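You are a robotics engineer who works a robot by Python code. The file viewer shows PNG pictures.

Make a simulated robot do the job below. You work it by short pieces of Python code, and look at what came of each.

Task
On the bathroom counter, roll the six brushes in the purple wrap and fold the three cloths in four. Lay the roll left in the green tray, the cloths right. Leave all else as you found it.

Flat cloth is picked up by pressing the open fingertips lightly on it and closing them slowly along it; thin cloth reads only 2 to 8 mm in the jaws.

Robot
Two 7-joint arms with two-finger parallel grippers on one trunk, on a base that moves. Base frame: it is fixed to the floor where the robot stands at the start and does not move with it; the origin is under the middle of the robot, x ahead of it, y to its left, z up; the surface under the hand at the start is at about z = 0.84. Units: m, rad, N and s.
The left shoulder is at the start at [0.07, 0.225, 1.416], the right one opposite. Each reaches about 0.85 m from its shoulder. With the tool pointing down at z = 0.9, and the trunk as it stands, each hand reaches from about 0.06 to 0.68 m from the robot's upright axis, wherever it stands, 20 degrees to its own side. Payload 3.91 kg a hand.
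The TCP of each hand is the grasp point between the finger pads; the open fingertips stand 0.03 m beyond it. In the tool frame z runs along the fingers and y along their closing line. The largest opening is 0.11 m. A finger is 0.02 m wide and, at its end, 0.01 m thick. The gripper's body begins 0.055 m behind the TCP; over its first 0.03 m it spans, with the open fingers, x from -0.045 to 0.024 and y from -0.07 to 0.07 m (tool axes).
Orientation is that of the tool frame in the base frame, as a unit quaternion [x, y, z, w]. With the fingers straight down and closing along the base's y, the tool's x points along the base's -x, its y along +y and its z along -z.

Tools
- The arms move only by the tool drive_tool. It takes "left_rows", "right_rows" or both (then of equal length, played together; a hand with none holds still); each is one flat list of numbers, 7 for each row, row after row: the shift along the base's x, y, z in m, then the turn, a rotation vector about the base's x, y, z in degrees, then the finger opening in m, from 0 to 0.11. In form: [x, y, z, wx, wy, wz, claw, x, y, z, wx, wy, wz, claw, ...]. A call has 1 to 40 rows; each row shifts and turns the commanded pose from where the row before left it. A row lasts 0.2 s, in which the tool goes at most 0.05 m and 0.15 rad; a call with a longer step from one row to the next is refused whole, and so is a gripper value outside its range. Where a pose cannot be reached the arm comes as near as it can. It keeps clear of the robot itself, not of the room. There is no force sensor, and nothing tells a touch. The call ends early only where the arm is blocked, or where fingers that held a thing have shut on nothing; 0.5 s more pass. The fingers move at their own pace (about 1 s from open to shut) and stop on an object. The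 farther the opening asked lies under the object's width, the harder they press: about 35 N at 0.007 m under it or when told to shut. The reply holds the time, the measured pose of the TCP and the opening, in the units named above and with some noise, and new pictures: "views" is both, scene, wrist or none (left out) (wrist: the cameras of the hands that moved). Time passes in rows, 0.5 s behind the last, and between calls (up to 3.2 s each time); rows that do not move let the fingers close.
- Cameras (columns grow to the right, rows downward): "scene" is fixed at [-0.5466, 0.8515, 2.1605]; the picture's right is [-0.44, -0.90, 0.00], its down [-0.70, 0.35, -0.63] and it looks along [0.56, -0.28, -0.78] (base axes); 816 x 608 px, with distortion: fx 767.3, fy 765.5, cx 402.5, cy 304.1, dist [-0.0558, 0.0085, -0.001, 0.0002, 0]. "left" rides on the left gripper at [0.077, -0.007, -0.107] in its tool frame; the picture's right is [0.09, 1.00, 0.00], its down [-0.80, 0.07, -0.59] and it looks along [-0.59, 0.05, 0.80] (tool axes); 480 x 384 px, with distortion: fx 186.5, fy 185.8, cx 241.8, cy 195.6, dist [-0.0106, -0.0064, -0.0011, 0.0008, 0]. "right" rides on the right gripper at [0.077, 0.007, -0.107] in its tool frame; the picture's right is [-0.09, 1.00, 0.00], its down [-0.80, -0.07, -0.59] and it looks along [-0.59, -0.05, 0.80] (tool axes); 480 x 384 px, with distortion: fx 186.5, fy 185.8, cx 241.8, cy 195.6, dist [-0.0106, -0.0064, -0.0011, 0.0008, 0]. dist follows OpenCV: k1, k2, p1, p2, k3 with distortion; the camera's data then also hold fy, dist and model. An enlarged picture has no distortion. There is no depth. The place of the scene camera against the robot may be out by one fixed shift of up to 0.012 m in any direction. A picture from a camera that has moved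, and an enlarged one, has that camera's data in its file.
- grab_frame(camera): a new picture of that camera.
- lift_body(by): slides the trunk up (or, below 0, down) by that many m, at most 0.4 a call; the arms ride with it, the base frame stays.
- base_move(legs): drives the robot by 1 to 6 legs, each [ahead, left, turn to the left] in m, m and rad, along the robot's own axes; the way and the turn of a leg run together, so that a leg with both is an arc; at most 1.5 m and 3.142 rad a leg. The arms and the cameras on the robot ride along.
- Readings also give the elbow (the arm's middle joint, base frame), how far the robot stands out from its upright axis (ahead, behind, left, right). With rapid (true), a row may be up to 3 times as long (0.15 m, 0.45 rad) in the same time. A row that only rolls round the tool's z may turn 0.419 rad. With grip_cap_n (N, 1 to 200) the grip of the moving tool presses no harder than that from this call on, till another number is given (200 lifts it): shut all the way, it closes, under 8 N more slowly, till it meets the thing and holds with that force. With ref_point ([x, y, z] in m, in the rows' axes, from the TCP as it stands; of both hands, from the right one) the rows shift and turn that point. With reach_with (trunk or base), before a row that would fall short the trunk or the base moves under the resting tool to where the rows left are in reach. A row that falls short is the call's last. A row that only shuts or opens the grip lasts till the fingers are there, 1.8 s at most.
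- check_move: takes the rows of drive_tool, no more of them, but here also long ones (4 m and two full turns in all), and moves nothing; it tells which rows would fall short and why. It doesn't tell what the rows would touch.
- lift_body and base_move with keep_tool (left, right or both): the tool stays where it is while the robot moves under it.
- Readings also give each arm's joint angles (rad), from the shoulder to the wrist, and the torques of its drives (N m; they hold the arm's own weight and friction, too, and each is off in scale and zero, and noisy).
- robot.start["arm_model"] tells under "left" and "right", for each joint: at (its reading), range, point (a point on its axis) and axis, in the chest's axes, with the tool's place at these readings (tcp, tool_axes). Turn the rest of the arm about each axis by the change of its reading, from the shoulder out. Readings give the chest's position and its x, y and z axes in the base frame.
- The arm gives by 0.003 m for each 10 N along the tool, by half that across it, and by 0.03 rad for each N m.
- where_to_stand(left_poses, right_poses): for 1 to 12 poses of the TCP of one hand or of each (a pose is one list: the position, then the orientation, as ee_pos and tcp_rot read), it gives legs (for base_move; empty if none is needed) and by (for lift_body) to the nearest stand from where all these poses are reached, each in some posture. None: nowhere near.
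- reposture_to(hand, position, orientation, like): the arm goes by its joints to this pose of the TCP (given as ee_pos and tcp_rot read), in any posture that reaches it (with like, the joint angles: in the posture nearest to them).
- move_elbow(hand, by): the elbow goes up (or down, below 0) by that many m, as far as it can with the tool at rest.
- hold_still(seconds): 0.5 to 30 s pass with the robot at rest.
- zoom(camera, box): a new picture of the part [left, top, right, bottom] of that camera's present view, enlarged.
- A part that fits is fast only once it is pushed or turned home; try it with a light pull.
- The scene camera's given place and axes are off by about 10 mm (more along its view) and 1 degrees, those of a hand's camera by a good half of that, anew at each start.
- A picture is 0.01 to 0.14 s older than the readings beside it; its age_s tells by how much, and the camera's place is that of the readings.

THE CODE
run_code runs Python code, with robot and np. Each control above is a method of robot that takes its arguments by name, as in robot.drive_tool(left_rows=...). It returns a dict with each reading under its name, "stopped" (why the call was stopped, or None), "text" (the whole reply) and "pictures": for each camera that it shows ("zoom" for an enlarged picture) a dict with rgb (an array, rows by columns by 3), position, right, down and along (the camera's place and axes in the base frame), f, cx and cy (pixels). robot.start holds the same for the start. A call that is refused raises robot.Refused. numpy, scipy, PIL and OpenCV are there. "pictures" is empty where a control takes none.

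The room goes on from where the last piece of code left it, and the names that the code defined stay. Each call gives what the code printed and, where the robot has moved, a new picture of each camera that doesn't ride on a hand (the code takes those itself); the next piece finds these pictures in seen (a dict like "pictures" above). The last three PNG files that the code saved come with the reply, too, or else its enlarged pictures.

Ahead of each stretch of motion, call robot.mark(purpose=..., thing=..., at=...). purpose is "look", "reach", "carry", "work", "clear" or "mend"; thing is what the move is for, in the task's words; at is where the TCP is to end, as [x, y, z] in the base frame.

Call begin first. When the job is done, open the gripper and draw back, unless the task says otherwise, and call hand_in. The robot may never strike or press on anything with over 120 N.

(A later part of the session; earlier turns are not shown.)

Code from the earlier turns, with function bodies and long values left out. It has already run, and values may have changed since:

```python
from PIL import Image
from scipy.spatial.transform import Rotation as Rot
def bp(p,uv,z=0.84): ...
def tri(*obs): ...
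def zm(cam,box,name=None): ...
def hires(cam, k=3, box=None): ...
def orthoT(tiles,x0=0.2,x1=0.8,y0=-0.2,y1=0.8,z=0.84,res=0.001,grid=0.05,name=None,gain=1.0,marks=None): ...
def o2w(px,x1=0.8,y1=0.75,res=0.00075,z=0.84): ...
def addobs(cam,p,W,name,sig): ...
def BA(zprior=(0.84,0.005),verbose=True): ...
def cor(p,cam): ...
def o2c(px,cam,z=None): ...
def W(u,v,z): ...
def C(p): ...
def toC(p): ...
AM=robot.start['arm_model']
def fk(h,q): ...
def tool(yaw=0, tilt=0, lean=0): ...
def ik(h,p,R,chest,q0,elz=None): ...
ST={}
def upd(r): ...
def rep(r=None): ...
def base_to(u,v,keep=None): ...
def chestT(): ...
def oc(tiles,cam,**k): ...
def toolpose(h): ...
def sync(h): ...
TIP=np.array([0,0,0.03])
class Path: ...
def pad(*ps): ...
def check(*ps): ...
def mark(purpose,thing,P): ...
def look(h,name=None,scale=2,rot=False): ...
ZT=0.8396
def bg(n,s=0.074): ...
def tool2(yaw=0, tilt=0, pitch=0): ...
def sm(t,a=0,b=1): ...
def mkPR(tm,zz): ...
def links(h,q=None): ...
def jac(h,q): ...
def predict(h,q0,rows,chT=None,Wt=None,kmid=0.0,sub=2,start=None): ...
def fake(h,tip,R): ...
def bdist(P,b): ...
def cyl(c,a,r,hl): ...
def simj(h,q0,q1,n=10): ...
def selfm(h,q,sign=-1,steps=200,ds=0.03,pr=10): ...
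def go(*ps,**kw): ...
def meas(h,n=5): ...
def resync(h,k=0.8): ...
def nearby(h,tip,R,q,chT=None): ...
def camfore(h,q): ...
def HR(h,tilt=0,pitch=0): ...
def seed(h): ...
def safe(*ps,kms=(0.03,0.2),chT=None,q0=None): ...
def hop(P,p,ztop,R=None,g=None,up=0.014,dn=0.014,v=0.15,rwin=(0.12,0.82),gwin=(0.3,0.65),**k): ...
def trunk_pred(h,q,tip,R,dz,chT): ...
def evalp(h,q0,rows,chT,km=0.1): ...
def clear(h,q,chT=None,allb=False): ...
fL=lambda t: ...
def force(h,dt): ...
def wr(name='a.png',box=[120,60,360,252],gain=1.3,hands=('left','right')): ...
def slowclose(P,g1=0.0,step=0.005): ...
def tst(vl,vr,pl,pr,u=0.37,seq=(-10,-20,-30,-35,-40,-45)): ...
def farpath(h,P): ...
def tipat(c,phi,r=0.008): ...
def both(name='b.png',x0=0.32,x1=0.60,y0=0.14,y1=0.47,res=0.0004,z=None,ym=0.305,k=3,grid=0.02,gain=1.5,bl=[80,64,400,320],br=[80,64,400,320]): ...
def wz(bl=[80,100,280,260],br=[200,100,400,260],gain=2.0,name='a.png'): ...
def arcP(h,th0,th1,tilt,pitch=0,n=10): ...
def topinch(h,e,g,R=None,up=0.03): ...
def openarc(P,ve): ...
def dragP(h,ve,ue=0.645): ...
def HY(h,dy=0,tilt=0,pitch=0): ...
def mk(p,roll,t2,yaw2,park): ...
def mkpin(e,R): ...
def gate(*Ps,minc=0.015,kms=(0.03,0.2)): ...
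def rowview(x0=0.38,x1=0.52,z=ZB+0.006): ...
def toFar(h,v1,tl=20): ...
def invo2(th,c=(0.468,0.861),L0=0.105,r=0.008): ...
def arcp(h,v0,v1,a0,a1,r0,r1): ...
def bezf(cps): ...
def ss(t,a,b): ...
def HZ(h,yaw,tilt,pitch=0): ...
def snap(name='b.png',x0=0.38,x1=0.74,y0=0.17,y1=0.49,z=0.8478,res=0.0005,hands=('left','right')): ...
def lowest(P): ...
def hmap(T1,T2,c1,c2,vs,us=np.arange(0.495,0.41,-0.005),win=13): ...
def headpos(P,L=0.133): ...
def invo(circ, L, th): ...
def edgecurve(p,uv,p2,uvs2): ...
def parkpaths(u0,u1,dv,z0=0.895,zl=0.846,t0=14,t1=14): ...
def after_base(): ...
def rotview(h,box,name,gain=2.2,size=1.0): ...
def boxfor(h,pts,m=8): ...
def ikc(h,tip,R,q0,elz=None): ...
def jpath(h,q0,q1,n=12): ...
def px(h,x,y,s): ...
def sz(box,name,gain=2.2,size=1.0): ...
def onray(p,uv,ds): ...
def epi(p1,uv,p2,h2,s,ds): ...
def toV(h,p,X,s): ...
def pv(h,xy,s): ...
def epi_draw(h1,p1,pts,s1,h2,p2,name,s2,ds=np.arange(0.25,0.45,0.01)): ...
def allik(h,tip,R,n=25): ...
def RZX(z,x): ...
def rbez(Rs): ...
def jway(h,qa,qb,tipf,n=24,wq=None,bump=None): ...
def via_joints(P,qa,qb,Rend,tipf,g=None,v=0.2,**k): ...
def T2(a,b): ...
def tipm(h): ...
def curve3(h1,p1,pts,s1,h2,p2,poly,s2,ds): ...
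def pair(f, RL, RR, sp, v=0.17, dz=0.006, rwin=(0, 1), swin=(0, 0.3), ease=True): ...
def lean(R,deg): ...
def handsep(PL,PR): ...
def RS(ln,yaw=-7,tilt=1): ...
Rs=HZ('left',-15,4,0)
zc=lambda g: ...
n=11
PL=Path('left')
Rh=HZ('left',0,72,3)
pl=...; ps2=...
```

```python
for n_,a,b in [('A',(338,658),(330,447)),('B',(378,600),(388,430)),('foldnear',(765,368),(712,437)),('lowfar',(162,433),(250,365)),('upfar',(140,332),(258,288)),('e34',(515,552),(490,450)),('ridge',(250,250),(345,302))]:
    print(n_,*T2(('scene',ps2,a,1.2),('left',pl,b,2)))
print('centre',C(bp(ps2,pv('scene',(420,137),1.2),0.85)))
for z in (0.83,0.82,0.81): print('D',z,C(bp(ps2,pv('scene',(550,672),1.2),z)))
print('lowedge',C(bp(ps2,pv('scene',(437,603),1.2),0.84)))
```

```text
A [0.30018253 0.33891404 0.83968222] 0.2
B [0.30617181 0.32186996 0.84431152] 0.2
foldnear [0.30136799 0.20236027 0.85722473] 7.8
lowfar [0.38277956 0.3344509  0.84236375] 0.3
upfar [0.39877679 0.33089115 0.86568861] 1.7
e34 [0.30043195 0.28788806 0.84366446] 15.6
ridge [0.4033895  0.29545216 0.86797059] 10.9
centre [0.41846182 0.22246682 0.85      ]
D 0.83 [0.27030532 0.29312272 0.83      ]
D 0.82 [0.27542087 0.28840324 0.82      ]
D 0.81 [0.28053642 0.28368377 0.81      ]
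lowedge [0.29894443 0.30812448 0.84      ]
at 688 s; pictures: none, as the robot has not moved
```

```python
PL=Path('left'); Rh=HZ('left',0,80,0)
PL.curve(bezf([PL.p,(0.28,0.331,0.843),(0.312,0.331,0.8425)]),Rh,0.02,v=0.08); PL.grip(0.0)
if gate(PL,minc=0.018):
    mark('mend','grey cloth: upper near corner',PL)
    go(PL,grip_cap_n=12)
    pl,iml=rotview('left',[170,110,310,222],'b.png',size=1.6,gain=2.6)
    if ST['left_grip_width']>0.001:
        c=np.array([0.418,0.222,0]); r0=Path('left').p-c
        PL=Path('left'); PL.curve(lambda t:c+Rot.from_euler('z',17*t,degrees=True).apply(r0)+[0,0,0.012*ss(t,0,0.35)],HZ('left',17,78,0),v=0.05)
        if gate(PL,minc=0.018):
            mark('mend','grey cloth: square the upper half',PL); go(PL)
            ps2=sz([405,285,525,374],'a.png',3.0,1.2)
            pl,iml=rotview('left',[130,70,350,246],'c.png',size=2,gain=2.6)
```

```text
left 6 err 0.000  cam 0.081 j6 0.08..0.17 |j5| 0.98 end [-0.38  0.58 -0.87  1.58  0.98  0.17 -0.99]
left 6 err 0.000  cam 0.081 j6 0.08..0.18 |j5| 0.98 end [-0.4   0.56 -0.84  1.59  0.96  0.18 -1.01]
6 rows: every row is in reach
["left joints allow a turn about the tool's z of: [2.094, -4.712]"]
left tip [0.3116 0.3311 0.8425] err mm [-0.4  0.1  0.2] deg [-0.   0.3 -0.1] g 0.0029 el [-0.1  0.5  1.1] q [-0.39  0.58 -0.87  1.59  0.99  0.17 -1.  ]
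rows 6 chest z 1.341 clock 690.2 wall 6s 20:39
left clear 0.090 ('body', 'counter')
left 7 err 0.000  cam 0.081 j6 0.11..0.16 |j5| 1.21 end [-0.43  0.28 -0.88  1.58  1.21  0.11 -1.18]
left 7 err 0.000  cam 0.081 j6 0.12..0.16 |j5| 1.18 end [-0.45  0.26 -0.84  1.58  1.18  0.13 -1.2 ]
7 rows: every row is in reach
["left joints allow a turn about the tool's z of: [1.92, -3.491]"]
left tip [0.2846 0.2944 0.8543] err mm [-0.2 -0.9 -0.2] deg [ 0.1  0.  -0. ] g 0.0022 el [-0.12  0.42  1.07] q [-0.43  0.27 -0.88  1.58  1.23  0.12 -1.19]
rows 7 chest z 1.341 clock 692.4 wall 8s 20:39
left clear 0.104 ('body', 'counter')
at 692 s; pictures: scene, b.png, a.png, c.png
```

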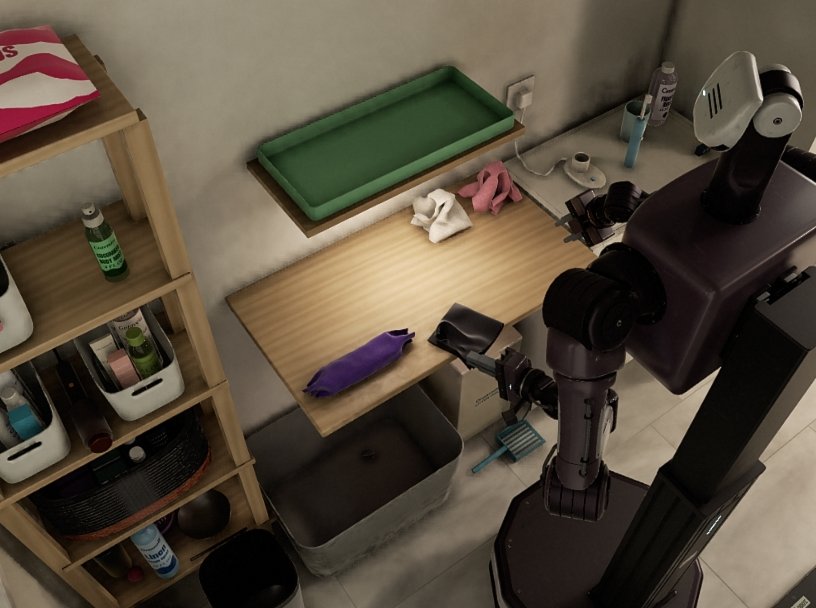

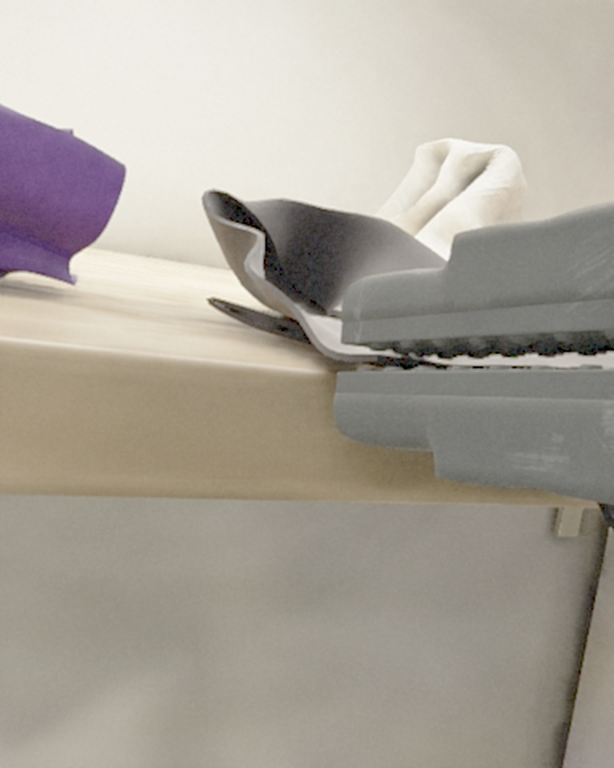

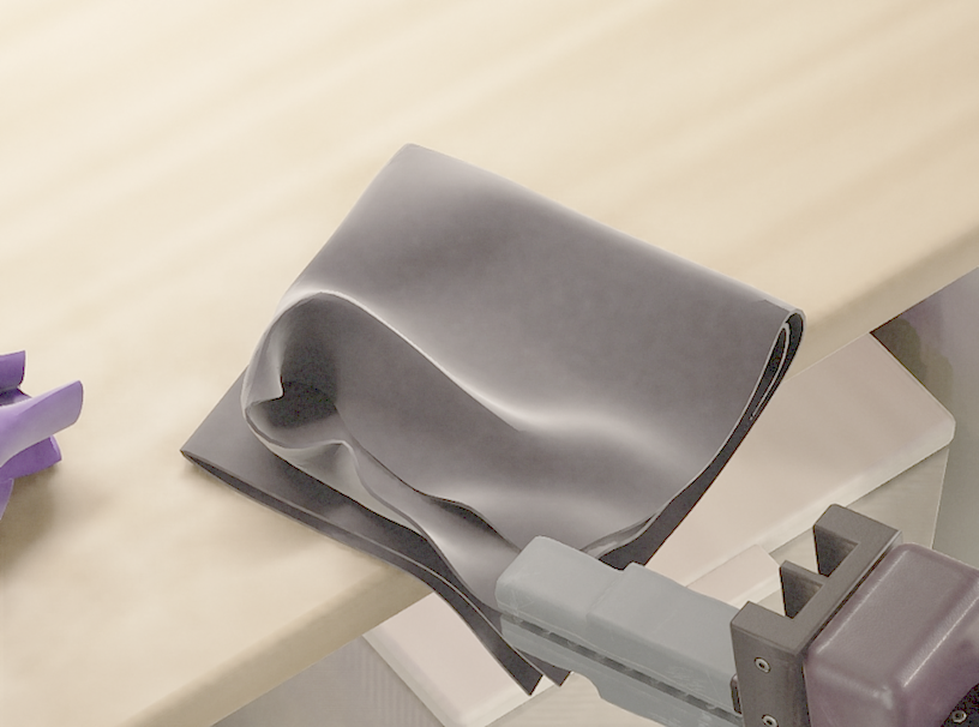

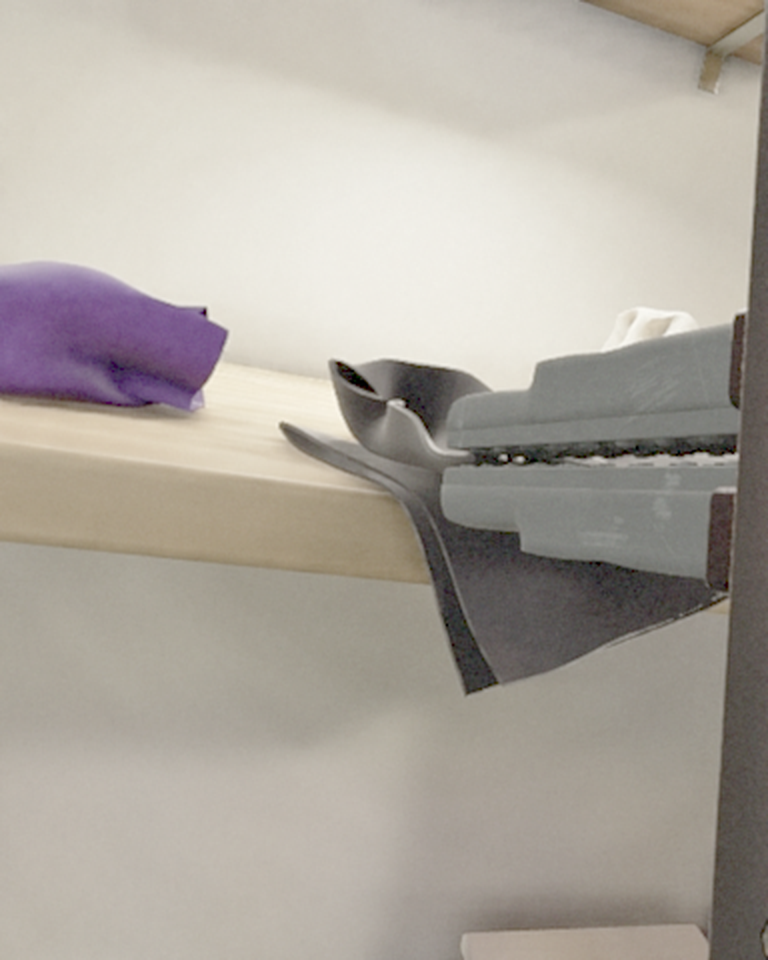

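```python
pts={}
for n_,a,b in [('C',(531,694),(466,693)),('D',(562,684),(499,684)),('lowfar',(182,452),(281,424)),('upfar',(250,403),(332,361)),('Cedge',(420,580),(405,505))]:
    pts[n_],e=T2(('scene',ps2,a,1.2),('left',pl,b,2)); print(n_,pts[n_].round(4),e)
for n_,xy,z in [('centre',(410,145),0.85),('foldnear',(798,312),0.852)]: pts[n_]=C(bp(ps2,pv('scene',xy,1.2),z)); print(n_,pts[n_].round(4))
print(tipm('left')[0])
ps3=sz([450,325,500,375],'a.png',3.2,1.2)
pl2,iml=rotview('left',[200,150,280,214],'c.png',size=2,gain=2.6)
```

```text
C [0.2791 0.2912 0.8078] 0.7
D [0.2746 0.2855 0.8122] 2.5
lowfar [0.3735 0.3347 0.8446] 0.6
upfar [0.3627 0.3225 0.8664] 3.2
Cedge [0.3081 0.306  0.8386] 1.3
centre [0.4178 0.2264 0.85  ]
foldnear [0.3115 0.1791 0.852 ]
[0.28458739 0.29439101 0.85427613]
at 692 s; pictures: a.png, c.png
```

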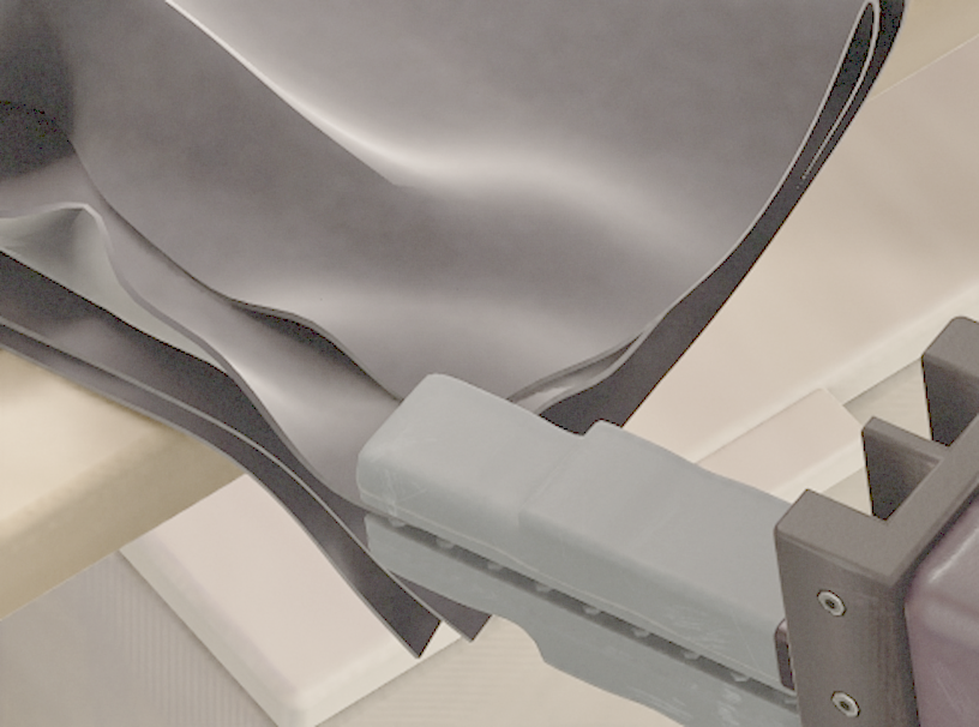

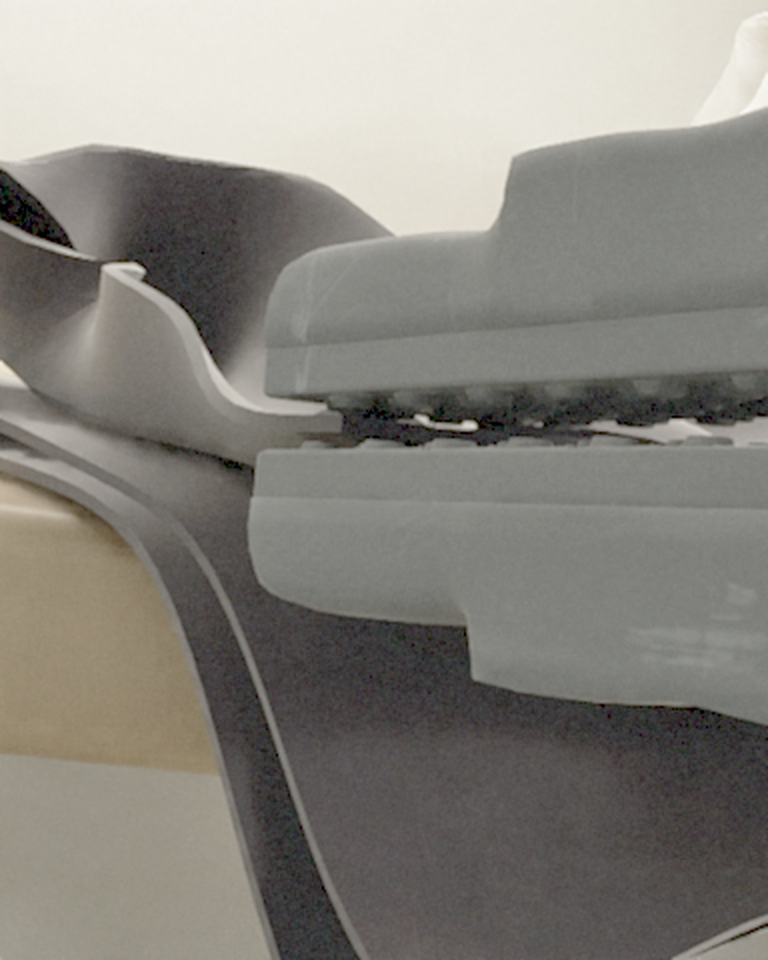

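```python
import inspect
print([a for a in dir(Path) if not a.startswith('__')])
rep()
from PIL import Image
p=robot.grab_frame(camera='scene')['pictures']['scene']
Image.fromarray(p['rgb']).save('/tmp/scene_now.png')
```

```text
['_add', 'arch', 'bez', 'by', 'curve', 'flat', 'grip', 'hold', 'hop', 'line']
left p [0.2565 0.2858 0.8605] z [ 0.936  0.286 -0.207] y [0.2  0.06 0.98] g 0.0022 el [-0.121  0.416  1.07 ] q [-0.43  0.27 -0.88  1.58  1.23  0.12 -1.19]
right p [ 0.3832 -0.0606  0.9445] z [ 0.572  0.049 -0.819] y [-0.82 -0.   -0.57] g 0.0299 el [-0.057 -0.201  1.062] q [-0.24  0.35 -0.19  2.07 -0.31 -1.14 -0.9 ]
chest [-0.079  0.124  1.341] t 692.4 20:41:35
at 692 s; pictures: scene_now.png
```

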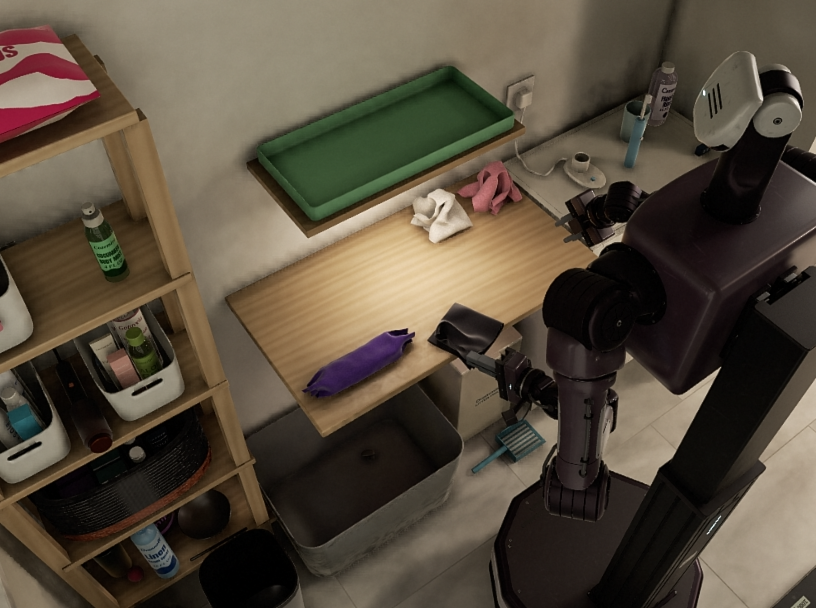

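```python
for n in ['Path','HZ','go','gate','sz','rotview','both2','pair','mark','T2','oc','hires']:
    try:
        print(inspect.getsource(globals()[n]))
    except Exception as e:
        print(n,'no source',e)
ps=sz([415,285,525,385],'/tmp/g_s.png',gain=2.6)
pl,im=rotview('left',[100,60,380,340],'/tmp/g_l.png',gain=2.6)
```

```text
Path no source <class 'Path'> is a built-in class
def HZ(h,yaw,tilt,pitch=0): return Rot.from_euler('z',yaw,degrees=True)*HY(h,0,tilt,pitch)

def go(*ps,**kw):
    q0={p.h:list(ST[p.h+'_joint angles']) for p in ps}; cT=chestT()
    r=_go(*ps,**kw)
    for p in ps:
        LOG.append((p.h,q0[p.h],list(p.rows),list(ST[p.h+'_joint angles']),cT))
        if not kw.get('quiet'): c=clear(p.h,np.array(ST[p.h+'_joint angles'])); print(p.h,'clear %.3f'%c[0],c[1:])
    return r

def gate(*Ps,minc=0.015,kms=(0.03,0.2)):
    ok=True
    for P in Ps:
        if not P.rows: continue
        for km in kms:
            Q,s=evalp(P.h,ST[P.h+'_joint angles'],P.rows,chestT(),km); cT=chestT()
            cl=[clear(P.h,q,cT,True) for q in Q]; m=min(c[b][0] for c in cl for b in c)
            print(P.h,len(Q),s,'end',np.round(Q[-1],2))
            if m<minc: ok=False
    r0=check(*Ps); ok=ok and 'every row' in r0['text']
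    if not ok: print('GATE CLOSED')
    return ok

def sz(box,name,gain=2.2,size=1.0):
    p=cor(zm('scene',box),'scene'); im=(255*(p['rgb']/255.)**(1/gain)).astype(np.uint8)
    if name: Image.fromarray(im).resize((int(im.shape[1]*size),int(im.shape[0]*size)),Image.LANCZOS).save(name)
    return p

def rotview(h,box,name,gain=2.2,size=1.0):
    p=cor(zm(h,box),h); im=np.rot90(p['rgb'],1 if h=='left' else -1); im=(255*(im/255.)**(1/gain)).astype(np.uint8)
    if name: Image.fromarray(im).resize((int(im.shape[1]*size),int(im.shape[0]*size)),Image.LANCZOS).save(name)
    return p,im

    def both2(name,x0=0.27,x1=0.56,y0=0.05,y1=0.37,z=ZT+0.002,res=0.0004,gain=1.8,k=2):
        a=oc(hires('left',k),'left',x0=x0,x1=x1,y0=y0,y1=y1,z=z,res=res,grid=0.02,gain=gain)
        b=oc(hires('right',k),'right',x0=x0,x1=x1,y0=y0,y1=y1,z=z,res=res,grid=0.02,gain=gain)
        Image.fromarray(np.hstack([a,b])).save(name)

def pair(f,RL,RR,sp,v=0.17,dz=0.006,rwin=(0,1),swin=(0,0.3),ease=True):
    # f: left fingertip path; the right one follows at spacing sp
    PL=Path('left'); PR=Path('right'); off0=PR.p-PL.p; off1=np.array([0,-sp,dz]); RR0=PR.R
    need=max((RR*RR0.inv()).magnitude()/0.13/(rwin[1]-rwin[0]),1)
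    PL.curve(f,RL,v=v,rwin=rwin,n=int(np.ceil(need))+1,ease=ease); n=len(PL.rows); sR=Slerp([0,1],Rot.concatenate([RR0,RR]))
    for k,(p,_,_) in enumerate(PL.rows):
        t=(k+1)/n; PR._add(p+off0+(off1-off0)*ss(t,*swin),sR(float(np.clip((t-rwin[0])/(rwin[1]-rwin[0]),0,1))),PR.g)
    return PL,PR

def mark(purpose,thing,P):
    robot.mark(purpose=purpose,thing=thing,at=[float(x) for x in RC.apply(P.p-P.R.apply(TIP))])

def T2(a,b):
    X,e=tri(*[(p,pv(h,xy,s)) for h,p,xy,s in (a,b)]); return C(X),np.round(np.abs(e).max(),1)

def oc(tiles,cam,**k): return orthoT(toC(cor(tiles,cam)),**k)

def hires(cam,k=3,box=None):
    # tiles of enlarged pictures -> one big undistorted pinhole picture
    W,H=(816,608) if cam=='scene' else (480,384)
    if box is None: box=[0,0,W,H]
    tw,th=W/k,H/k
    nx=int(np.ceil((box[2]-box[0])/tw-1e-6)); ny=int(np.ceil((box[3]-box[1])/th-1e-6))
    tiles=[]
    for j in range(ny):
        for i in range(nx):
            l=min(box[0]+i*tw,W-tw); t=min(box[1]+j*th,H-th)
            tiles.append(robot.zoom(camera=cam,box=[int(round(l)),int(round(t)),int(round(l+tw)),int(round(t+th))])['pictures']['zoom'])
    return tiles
at 692 s; pictures: g_s.png, g_l.png
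```

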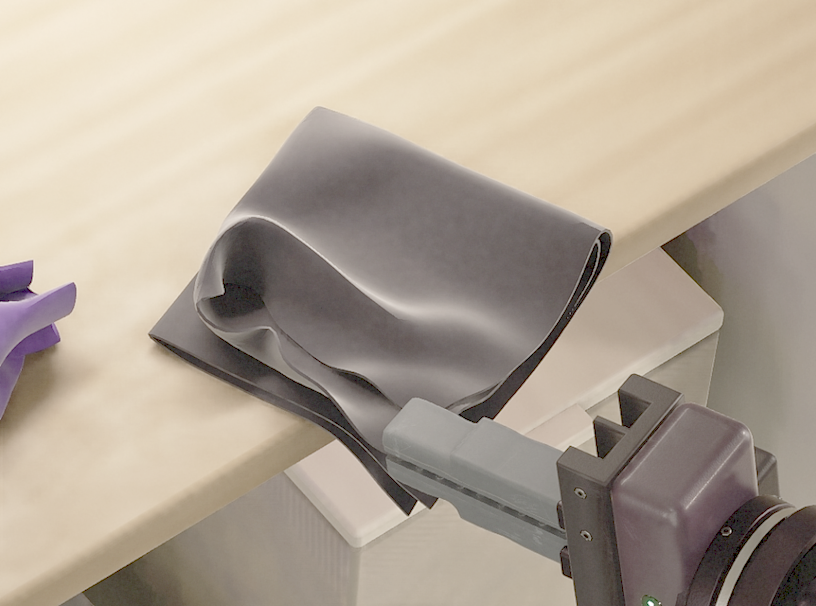

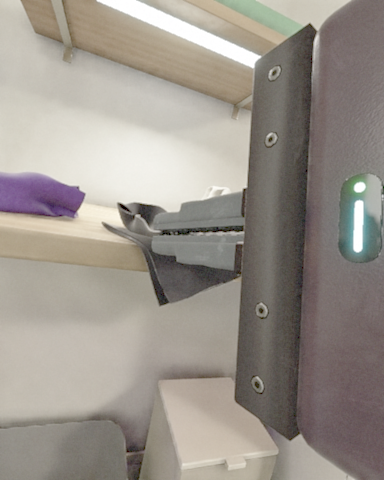

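```python
P=Path('left'); p0=P.p.copy(); print(p0)
P.grip(0.014,1)
Rg=HZ('left',23,78,0)
P.curve(bezf([p0,np.array([0.235,0.285,0.853]),np.array([0.235,0.217,0.842]),np.array([0.262,0.2283,0.840]),np.array([0.3075,0.2477,0.8405])]),Rg,0.044,v=0.09,gwin=(0.15,0.6))
for r in P.rows: print(np.round(r[0],4),round(r[2],3))
if gate(P,minc=0.0):
    mark('mend','grey cloth',P); r=go(P,grip_cap_n=200)
    ps=sz([415,285,525,385],'/tmp/g_s.png',gain=2.6)
    pl,im=rotview('left',[140,100,340,300],'/tmp/g_l.png',gain=2.6)
```

```text
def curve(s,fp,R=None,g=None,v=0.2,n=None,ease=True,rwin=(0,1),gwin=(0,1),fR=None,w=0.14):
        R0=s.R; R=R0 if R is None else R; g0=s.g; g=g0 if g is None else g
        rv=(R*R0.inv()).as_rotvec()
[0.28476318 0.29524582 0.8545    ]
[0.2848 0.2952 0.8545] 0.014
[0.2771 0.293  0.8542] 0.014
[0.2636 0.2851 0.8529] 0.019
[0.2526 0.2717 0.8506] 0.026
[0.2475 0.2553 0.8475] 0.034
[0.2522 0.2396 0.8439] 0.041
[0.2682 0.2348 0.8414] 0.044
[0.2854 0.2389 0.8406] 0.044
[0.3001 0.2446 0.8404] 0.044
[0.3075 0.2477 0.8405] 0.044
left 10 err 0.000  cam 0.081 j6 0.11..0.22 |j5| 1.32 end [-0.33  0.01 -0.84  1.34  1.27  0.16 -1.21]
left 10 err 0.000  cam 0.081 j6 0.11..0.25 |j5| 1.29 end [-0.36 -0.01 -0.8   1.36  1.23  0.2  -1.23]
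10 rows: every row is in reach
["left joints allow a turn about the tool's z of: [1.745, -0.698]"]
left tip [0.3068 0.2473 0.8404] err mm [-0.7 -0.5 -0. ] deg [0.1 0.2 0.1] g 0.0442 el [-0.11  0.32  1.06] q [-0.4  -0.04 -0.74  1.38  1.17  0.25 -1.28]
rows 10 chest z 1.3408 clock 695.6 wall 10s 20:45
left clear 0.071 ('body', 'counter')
at 696 s; pictures: scene, g_s.png, g_l.png
```

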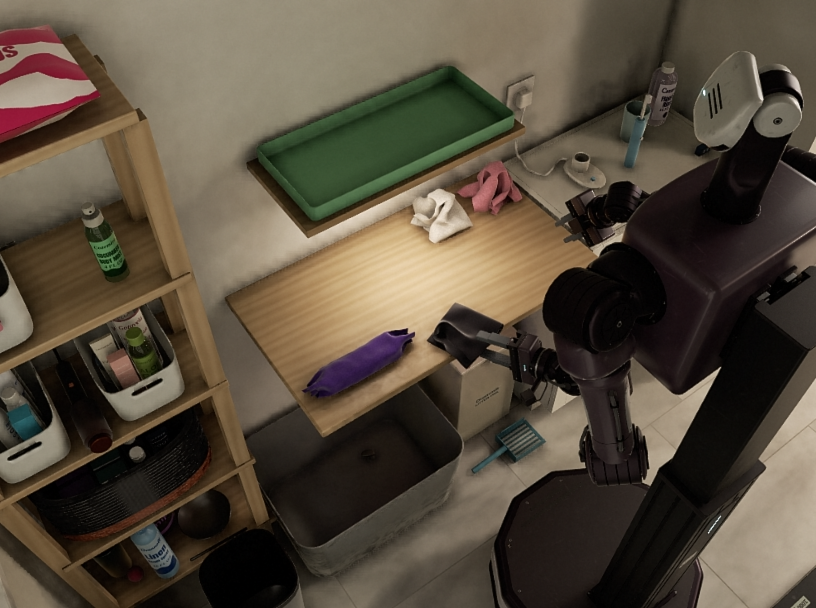

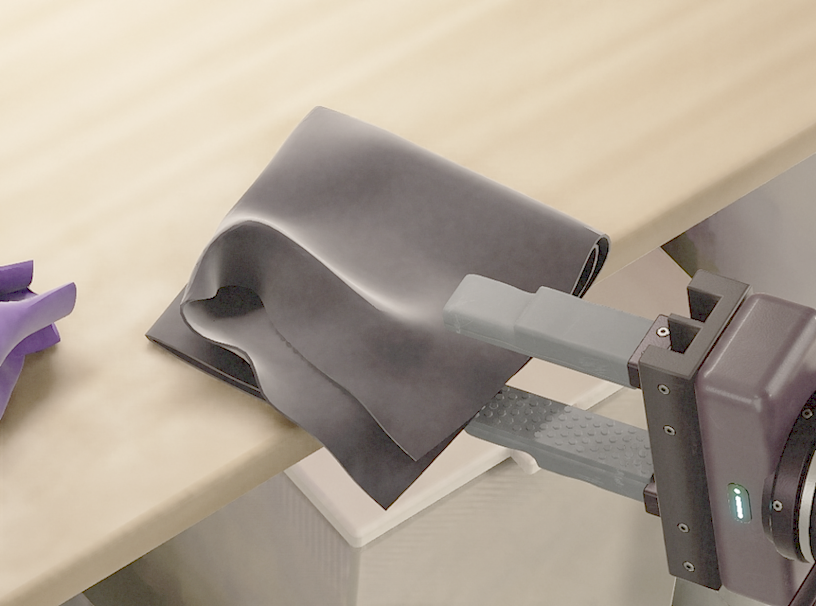

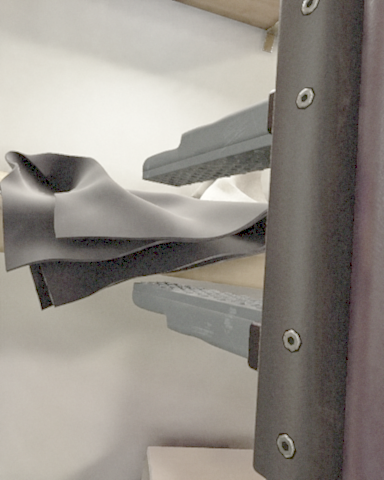

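```python
P=Path('left'); p0=P.p.copy()
P._add(p0+np.array([0,0,0.002]),P.R,0.02); P.grip(0.0,1)
mark('reach','grey cloth',P); r=go(P,grip_cap_n=12,quiet=True)
P=Path('left'); p0=P.p.copy()
P.curve(bezf([p0,p0+np.array([0.004,0.002,0.04]),np.array([0.36,0.272,0.945]),np.array([0.385,0.279,0.955])]),HZ('left',0,76,0),v=0.1,rwin=(0.4,1))
if gate(P,minc=0.0):
    mark('carry','grey cloth',P); r=go(P)
    ps=sz([405,240,535,360],'/tmp/g_s.png',gain=2.6)
    pl,im=rotview('left',[120,60,400,340],'/tmp/g_l.png',gain=2.6)
    pr,im=rotview('right',[0,0,480,384],'/tmp/g_r.png',gain=2.0)
```

```text
["left joints allow a turn about the tool's z of: [1.745, -0.698]"]
left 9 err 0.000 coun 0.057(body,r4) cam 0.081 j6 -0.19..0.23 |j5| 1.17 end [-0.38  0.5  -0.69  1.99  0.76 -0.19 -1.35]
left 9 err 0.000 coun 0.057(body,r4) cam 0.081 j6 -0.21..0.23 |j5| 1.18 end [-0.35  0.54 -0.74  1.99  0.81 -0.21 -1.32]
9 rows: every row is in reach
["left joints allow a turn about the tool's z of: [1.745, -3.491]"]
left tip [0.3849 0.2794 0.9544] err mm [-0.1  0.5 -0.6] deg [ 0.1  0.  -0.1] g 0.0046 el [-0.1   0.48  1.08] q [-0.4   0.49 -0.68  2.    0.76 -0.18 -1.38]
rows 9 chest z 1.3408 clock 700.9 wall 11s 20:46
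left clear 0.076 ('body', 'counter')
at 702 s; pictures: scene, g_s.png, g_l.png, g_r.png
```

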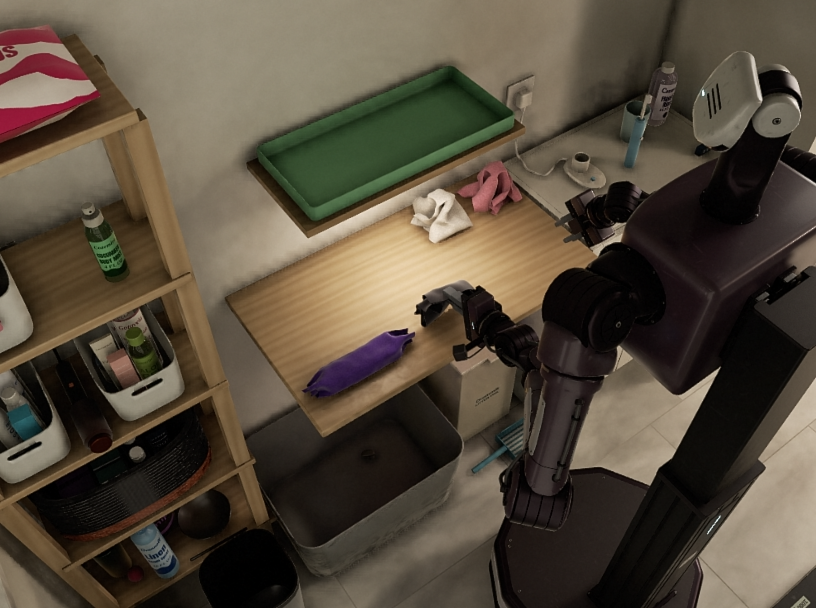

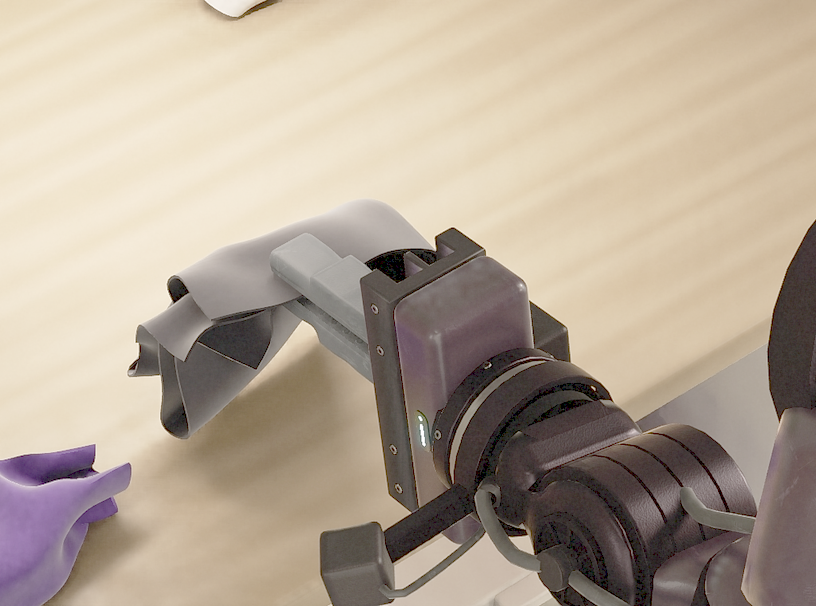

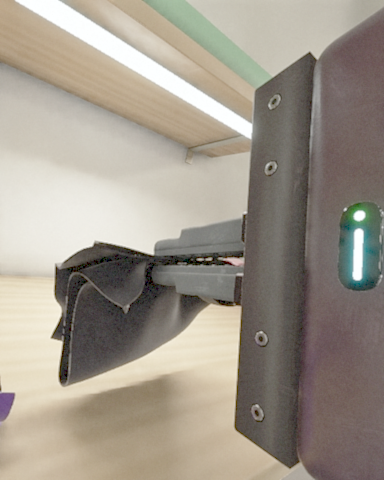

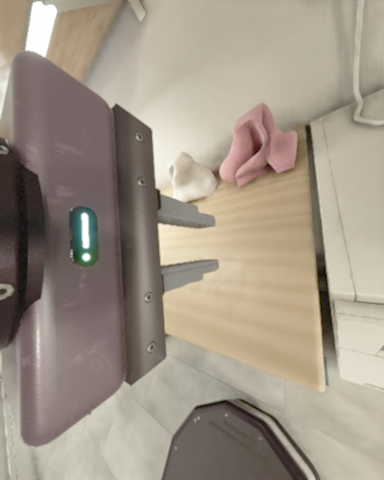

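```python
P=Path('left'); p0=P.p.copy()
P.curve(bezf([p0,np.array([0.385,0.279,0.91]),np.array([0.345,0.279,0.875]),np.array([0.309,0.279,0.856])]),HZ('left',0,78,0),v=0.09,ease=(True,False))
P.line([0.308,0.279,0.845],v=0.05)
if gate(P,minc=0.0):
    mark('carry','grey cloth',P); r=go(P)
    ps=sz([405,275,525,375],'/tmp/g_s.png',gain=2.6)
    pl,im=rotview('left',[120,80,340,300],'/tmp/g_l.png',gain=2.6)
```

```text
left 11 err 0.000 coun 0.047(body,r3) cam 0.081 j6 -0.16..0.19 |j5| 0.86 end [-0.47  0.41 -0.76  1.63  0.86  0.19 -1.2 ]
left 11 err 0.000 coun 0.047(body,r3) cam 0.081 j6 -0.17..0.16 |j5| 0.92 end [-0.43  0.44 -0.83  1.62  0.92  0.16 -1.16]
11 rows: every row is in reach
["left joints allow a turn about the tool's z of: [1.92, -3.665]"]
left tip [0.307  0.2794 0.8454] err mm [-0.9  0.3  0.5] deg [0.2 0.2 0.1] g 0.0048 el [-0.13  0.45  1.08] q [-0.49  0.4  -0.74  1.65  0.84  0.2  -1.22]
rows 11 chest z 1.3408 clock 704.0 wall 13s 20:46
left clear 0.096 ('body', 'counter')
at 704 s; pictures: scene, g_s.png, g_l.png
```

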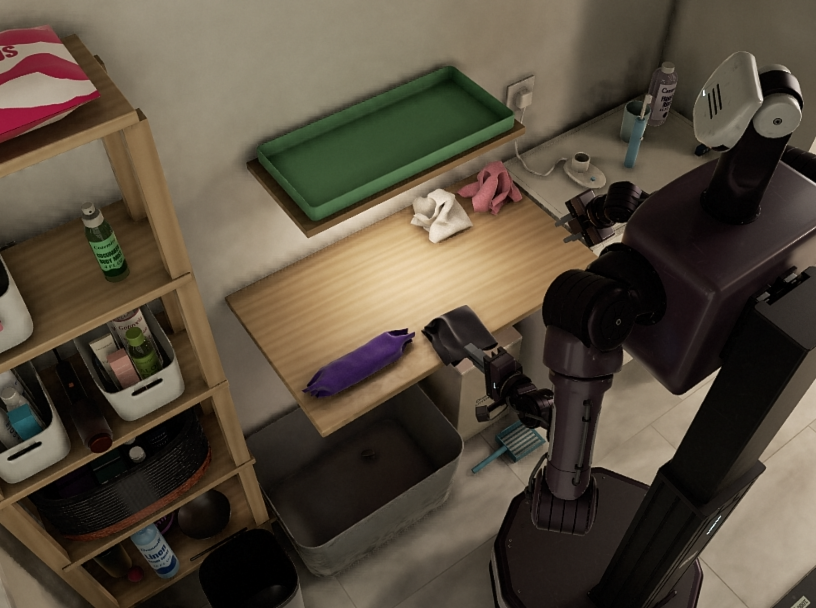

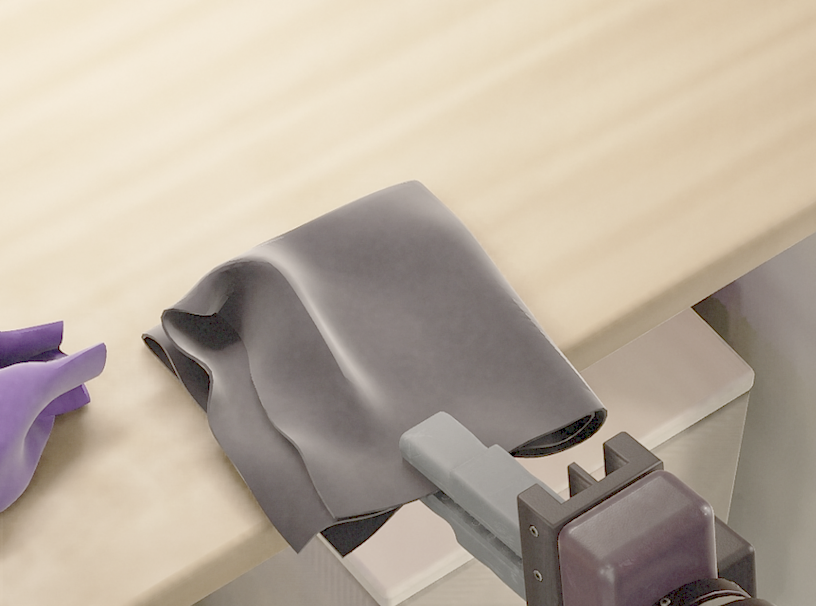

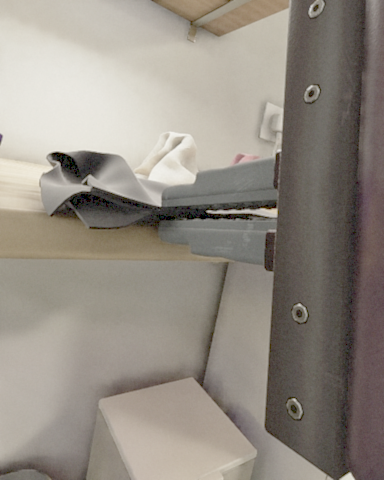

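```python
ps=sz([400,150,536,252],'/tmp/w_s.png',gain=1.0)
b=boxfor('right',[W(0.58,0.18,0.84),W(0.74,0.18,0.92),W(0.58,0.03,0.84),W(0.74,0.02,0.92)],m=6); print(b)
pr,im=rotview('right',b,'/tmp/w_r.png',gain=0.8,size=2)
b=boxfor('left',[W(0.58,0.18,0.84),W(0.74,0.18,0.92),W(0.58,0.03,0.84),W(0.74,0.02,0.92)],m=6); print(b)
pl,im=rotview('left',b,'/tmp/w_l.png',gain=0.8,size=2)
```

```text
[127, 185, 229, 266]
[224, 101, 336, 191]
at 704 s; pictures: w_s.png, w_r.png, w_l.png
```

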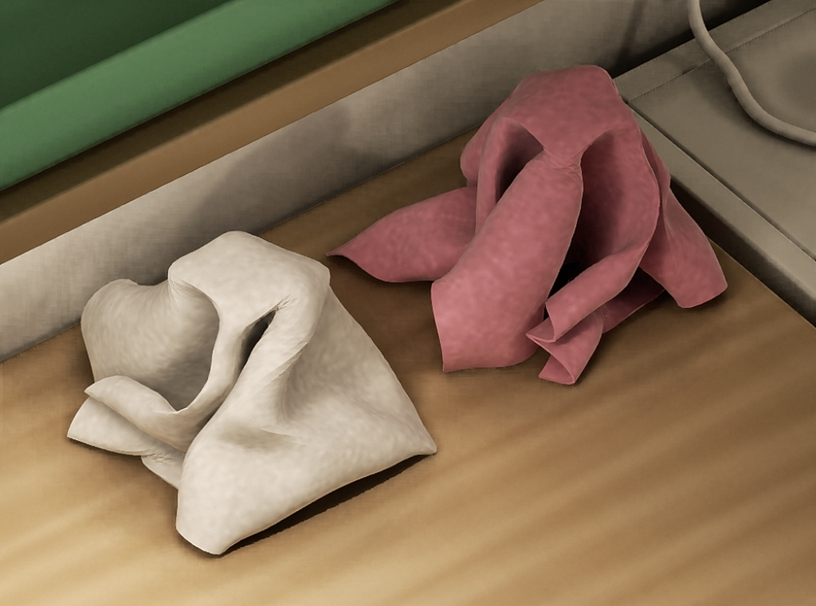

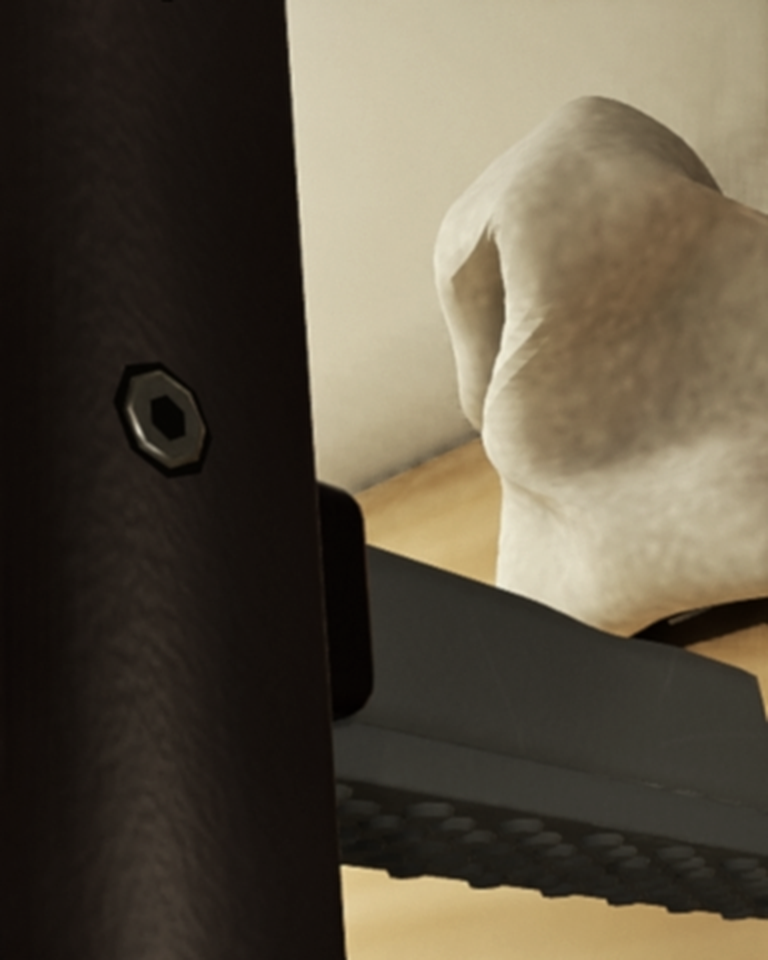

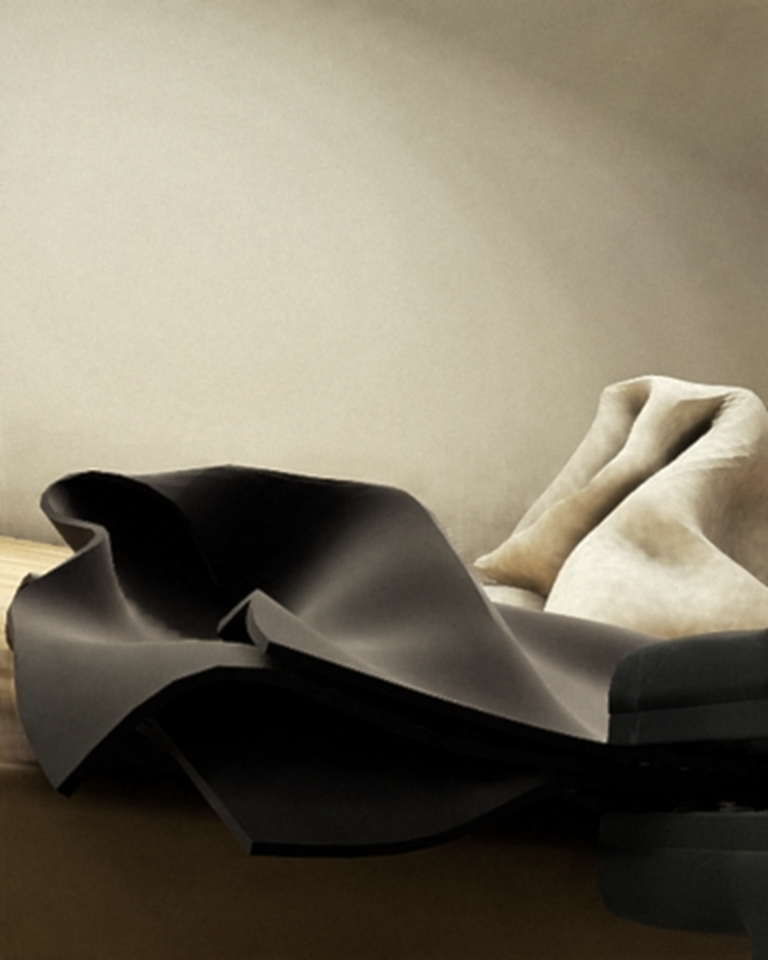

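```python
pr,im=rotview('right',[120,225,240,321],'/tmp/w_r.png',gain=0.9,size=2)
pr2,im=rotview('right',[80,280,210,384],'/tmp/p_r.png',gain=1.2,size=2)
```

```text
at 704 s; pictures: w_r.png, p_r.png
```

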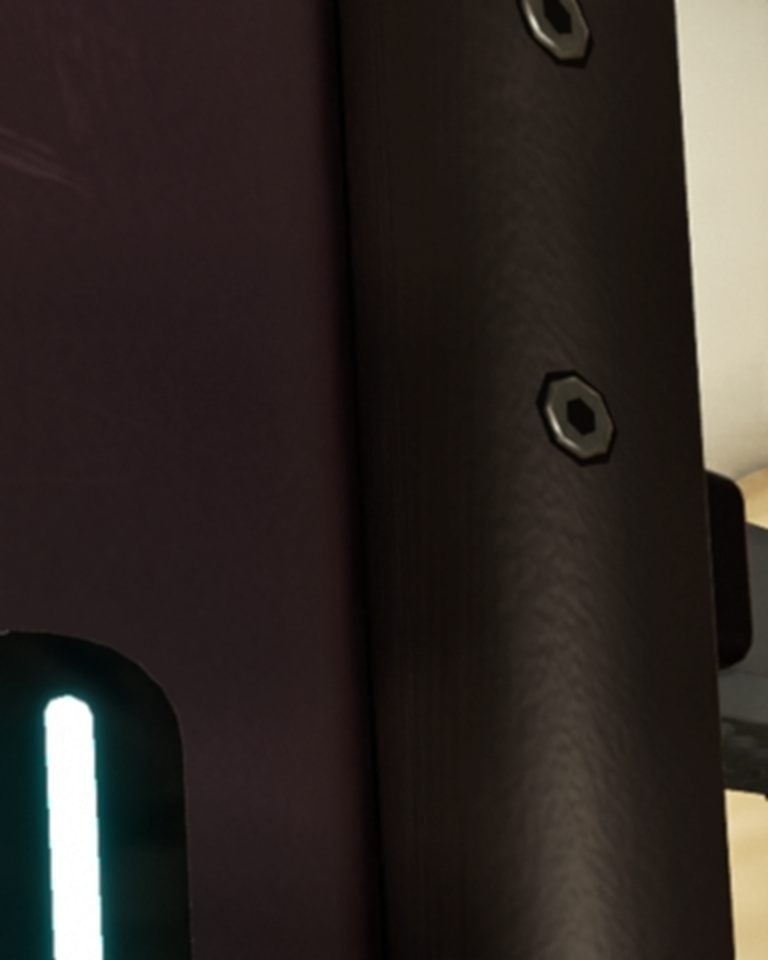

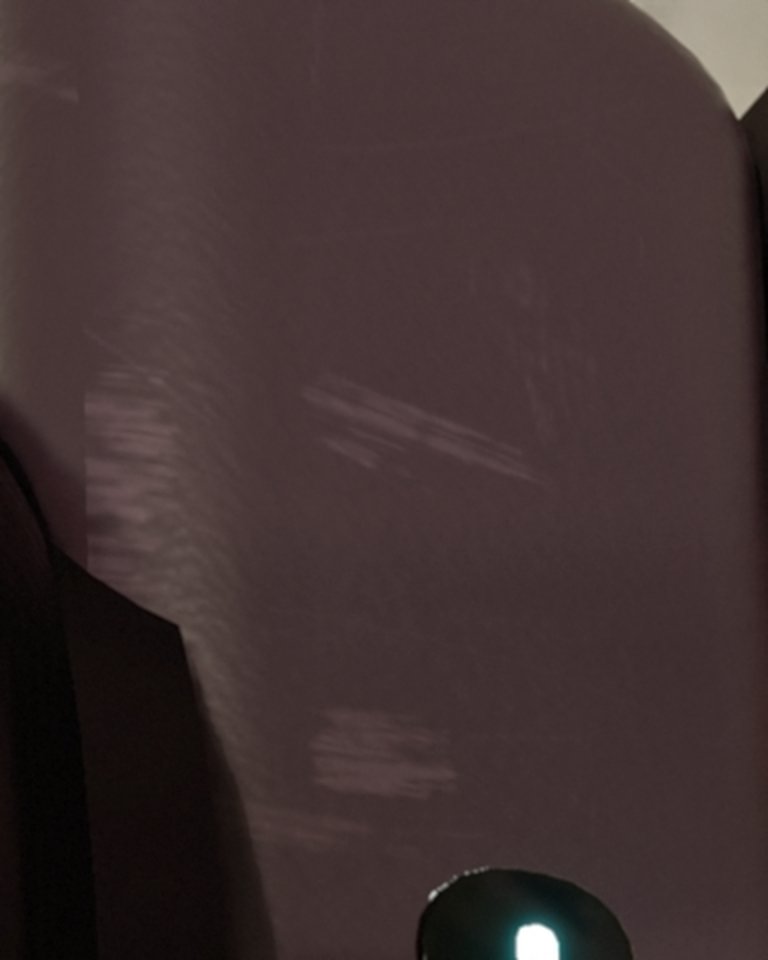

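```python
b=boxfor('right',[(0.58,0.18,0.84),(0.74,0.18,0.92),(0.58,0.03,0.84),(0.74,0.02,0.92)],m=6); print(b)
pr,im=rotview('right',b,'/tmp/w_r.png',gain=0.9,size=2)
b=boxfor('right',[(0.58,0.03,0.84),(0.74,0.03,0.92),(0.58,-0.13,0.84),(0.74,-0.13,0.92)],m=6); print(b)
pr2,im=rotview('right',b,'/tmp/p_r.png',gain=1.2,size=2)
def ikb(h,tip,R,q0,du=0,dv=0,dz=0,elz=None):
    ch,Rc=chestT(); ch=ch+np.array([du,dv,dz]); p=np.array(tip)-R.apply(TIP)
    q,e1,e2,pts=ik(h,Rc.T@(p-ch),Rot.from_matrix(Rc.T)*R,np.zeros(3),np.array(q0,float),None if elz is None else elz-ch[2])
    pts=pts@Rc.T+ch; c=clear(h,q,(ch,Rc))
    print(h,'du %.2f dz %.2f'%(du,dz),'e %.4f %.3f'%(e1,e2),np.round(q,2),'el',np.round(pts[3],2),'cl %.3f'%c[0],c[1:]); return q
for du,dz in [(0.1,0),(0.1,-0.05),(0.1,-0.1),(0.06,-0.1),(0.0,-0.15)]:
    for t in (5,15):
        ikb('right',(0.605,0.05,0.84),HZ('right',0,t,0),ST['right_joint angles'],du,0,dz)
print(np.array(AM['right']['range']))
```

```text
[101, 148, 213, 239]
[50, 59, 197, 177]
right du 0.10 dz 0.00 e 0.0000 0.000 [ 0.51 -0.09 -0.28  1.03 -0.27 -1.46 -1.  ] el [ 0.25 -0.07  1.09] cl 0.036 ('fore', 'shelf')
right du 0.10 dz 0.00 e 0.0000 0.000 [ 0.4   0.   -0.41  1.21 -0.24 -1.33 -0.93] el [ 0.22 -0.1   1.07] cl 0.041 ('j5', 'shelf')
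right du 0.10 dz -0.05 e 0.0000 0.000 [ 0.5  -0.12 -0.24  1.17 -0.29 -1.6  -1.02] el [ 0.25 -0.06  1.04] cl 0.044 ('j5', 'shelf')
right du 0.10 dz -0.05 e 0.0000 0.000 [ 0.4  -0.02 -0.36  1.34 -0.28 -1.47 -0.94] el [ 0.22 -0.09  1.02] cl 0.049 ('j5', 'shelf')
right du 0.10 dz -0.10 e 0.0000 0.000 [ 0.51 -0.15 -0.21  1.28 -0.28 -1.73 -1.04] el [ 0.25 -0.06  0.99] cl 0.047 ('j6', 'shelf')
right du 0.10 dz -0.10 e 0.0000 0.000 [ 0.41 -0.06 -0.31  1.44 -0.29 -1.61 -0.96] el [ 0.22 -0.08  0.97] cl 0.049 ('j6', 'shelf')
right du 0.06 dz -0.10 e 0.0000 0.000 [ 0.66 -0.15 -0.19  1.06 -0.28 -1.65 -1.05] el [ 0.25 -0.06  1.02] cl 0.047 ('j5', 'shelf')
right du 0.06 dz -0.10 e 0.0000 0.000 [ 0.54 -0.08 -0.29  1.25 -0.29 -1.54 -0.98] el [ 0.22 -0.08  0.99] cl 0.050 ('j6', 'shelf')
right du 0.00 dz -0.15 e 0.0000 0.000 [ 0.96 -0.18 -0.14  0.7  -0.23 -1.6  -1.12] el [ 0.24 -0.05  1.04] cl 0.044 ('j5', 'shelf')
right du 0.00 dz -0.15 e 0.0000 0.000 [ 0.79 -0.13 -0.23  0.99 -0.27 -1.54 -1.04] el [ 0.21 -0.06  1.  ] cl 0.050 ('j6', 'shelf')
[[-1.15192  2.96706]
 [-0.40143  2.56563]
 [-2.56563  2.56563]
 [ 0.03491  2.51327]
 [-1.46608  1.46608]
 [-2.00713  2.00713]
 [-3.00197  3.00197]]
at 704 s; pictures: w_r.png, p_r.png
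```

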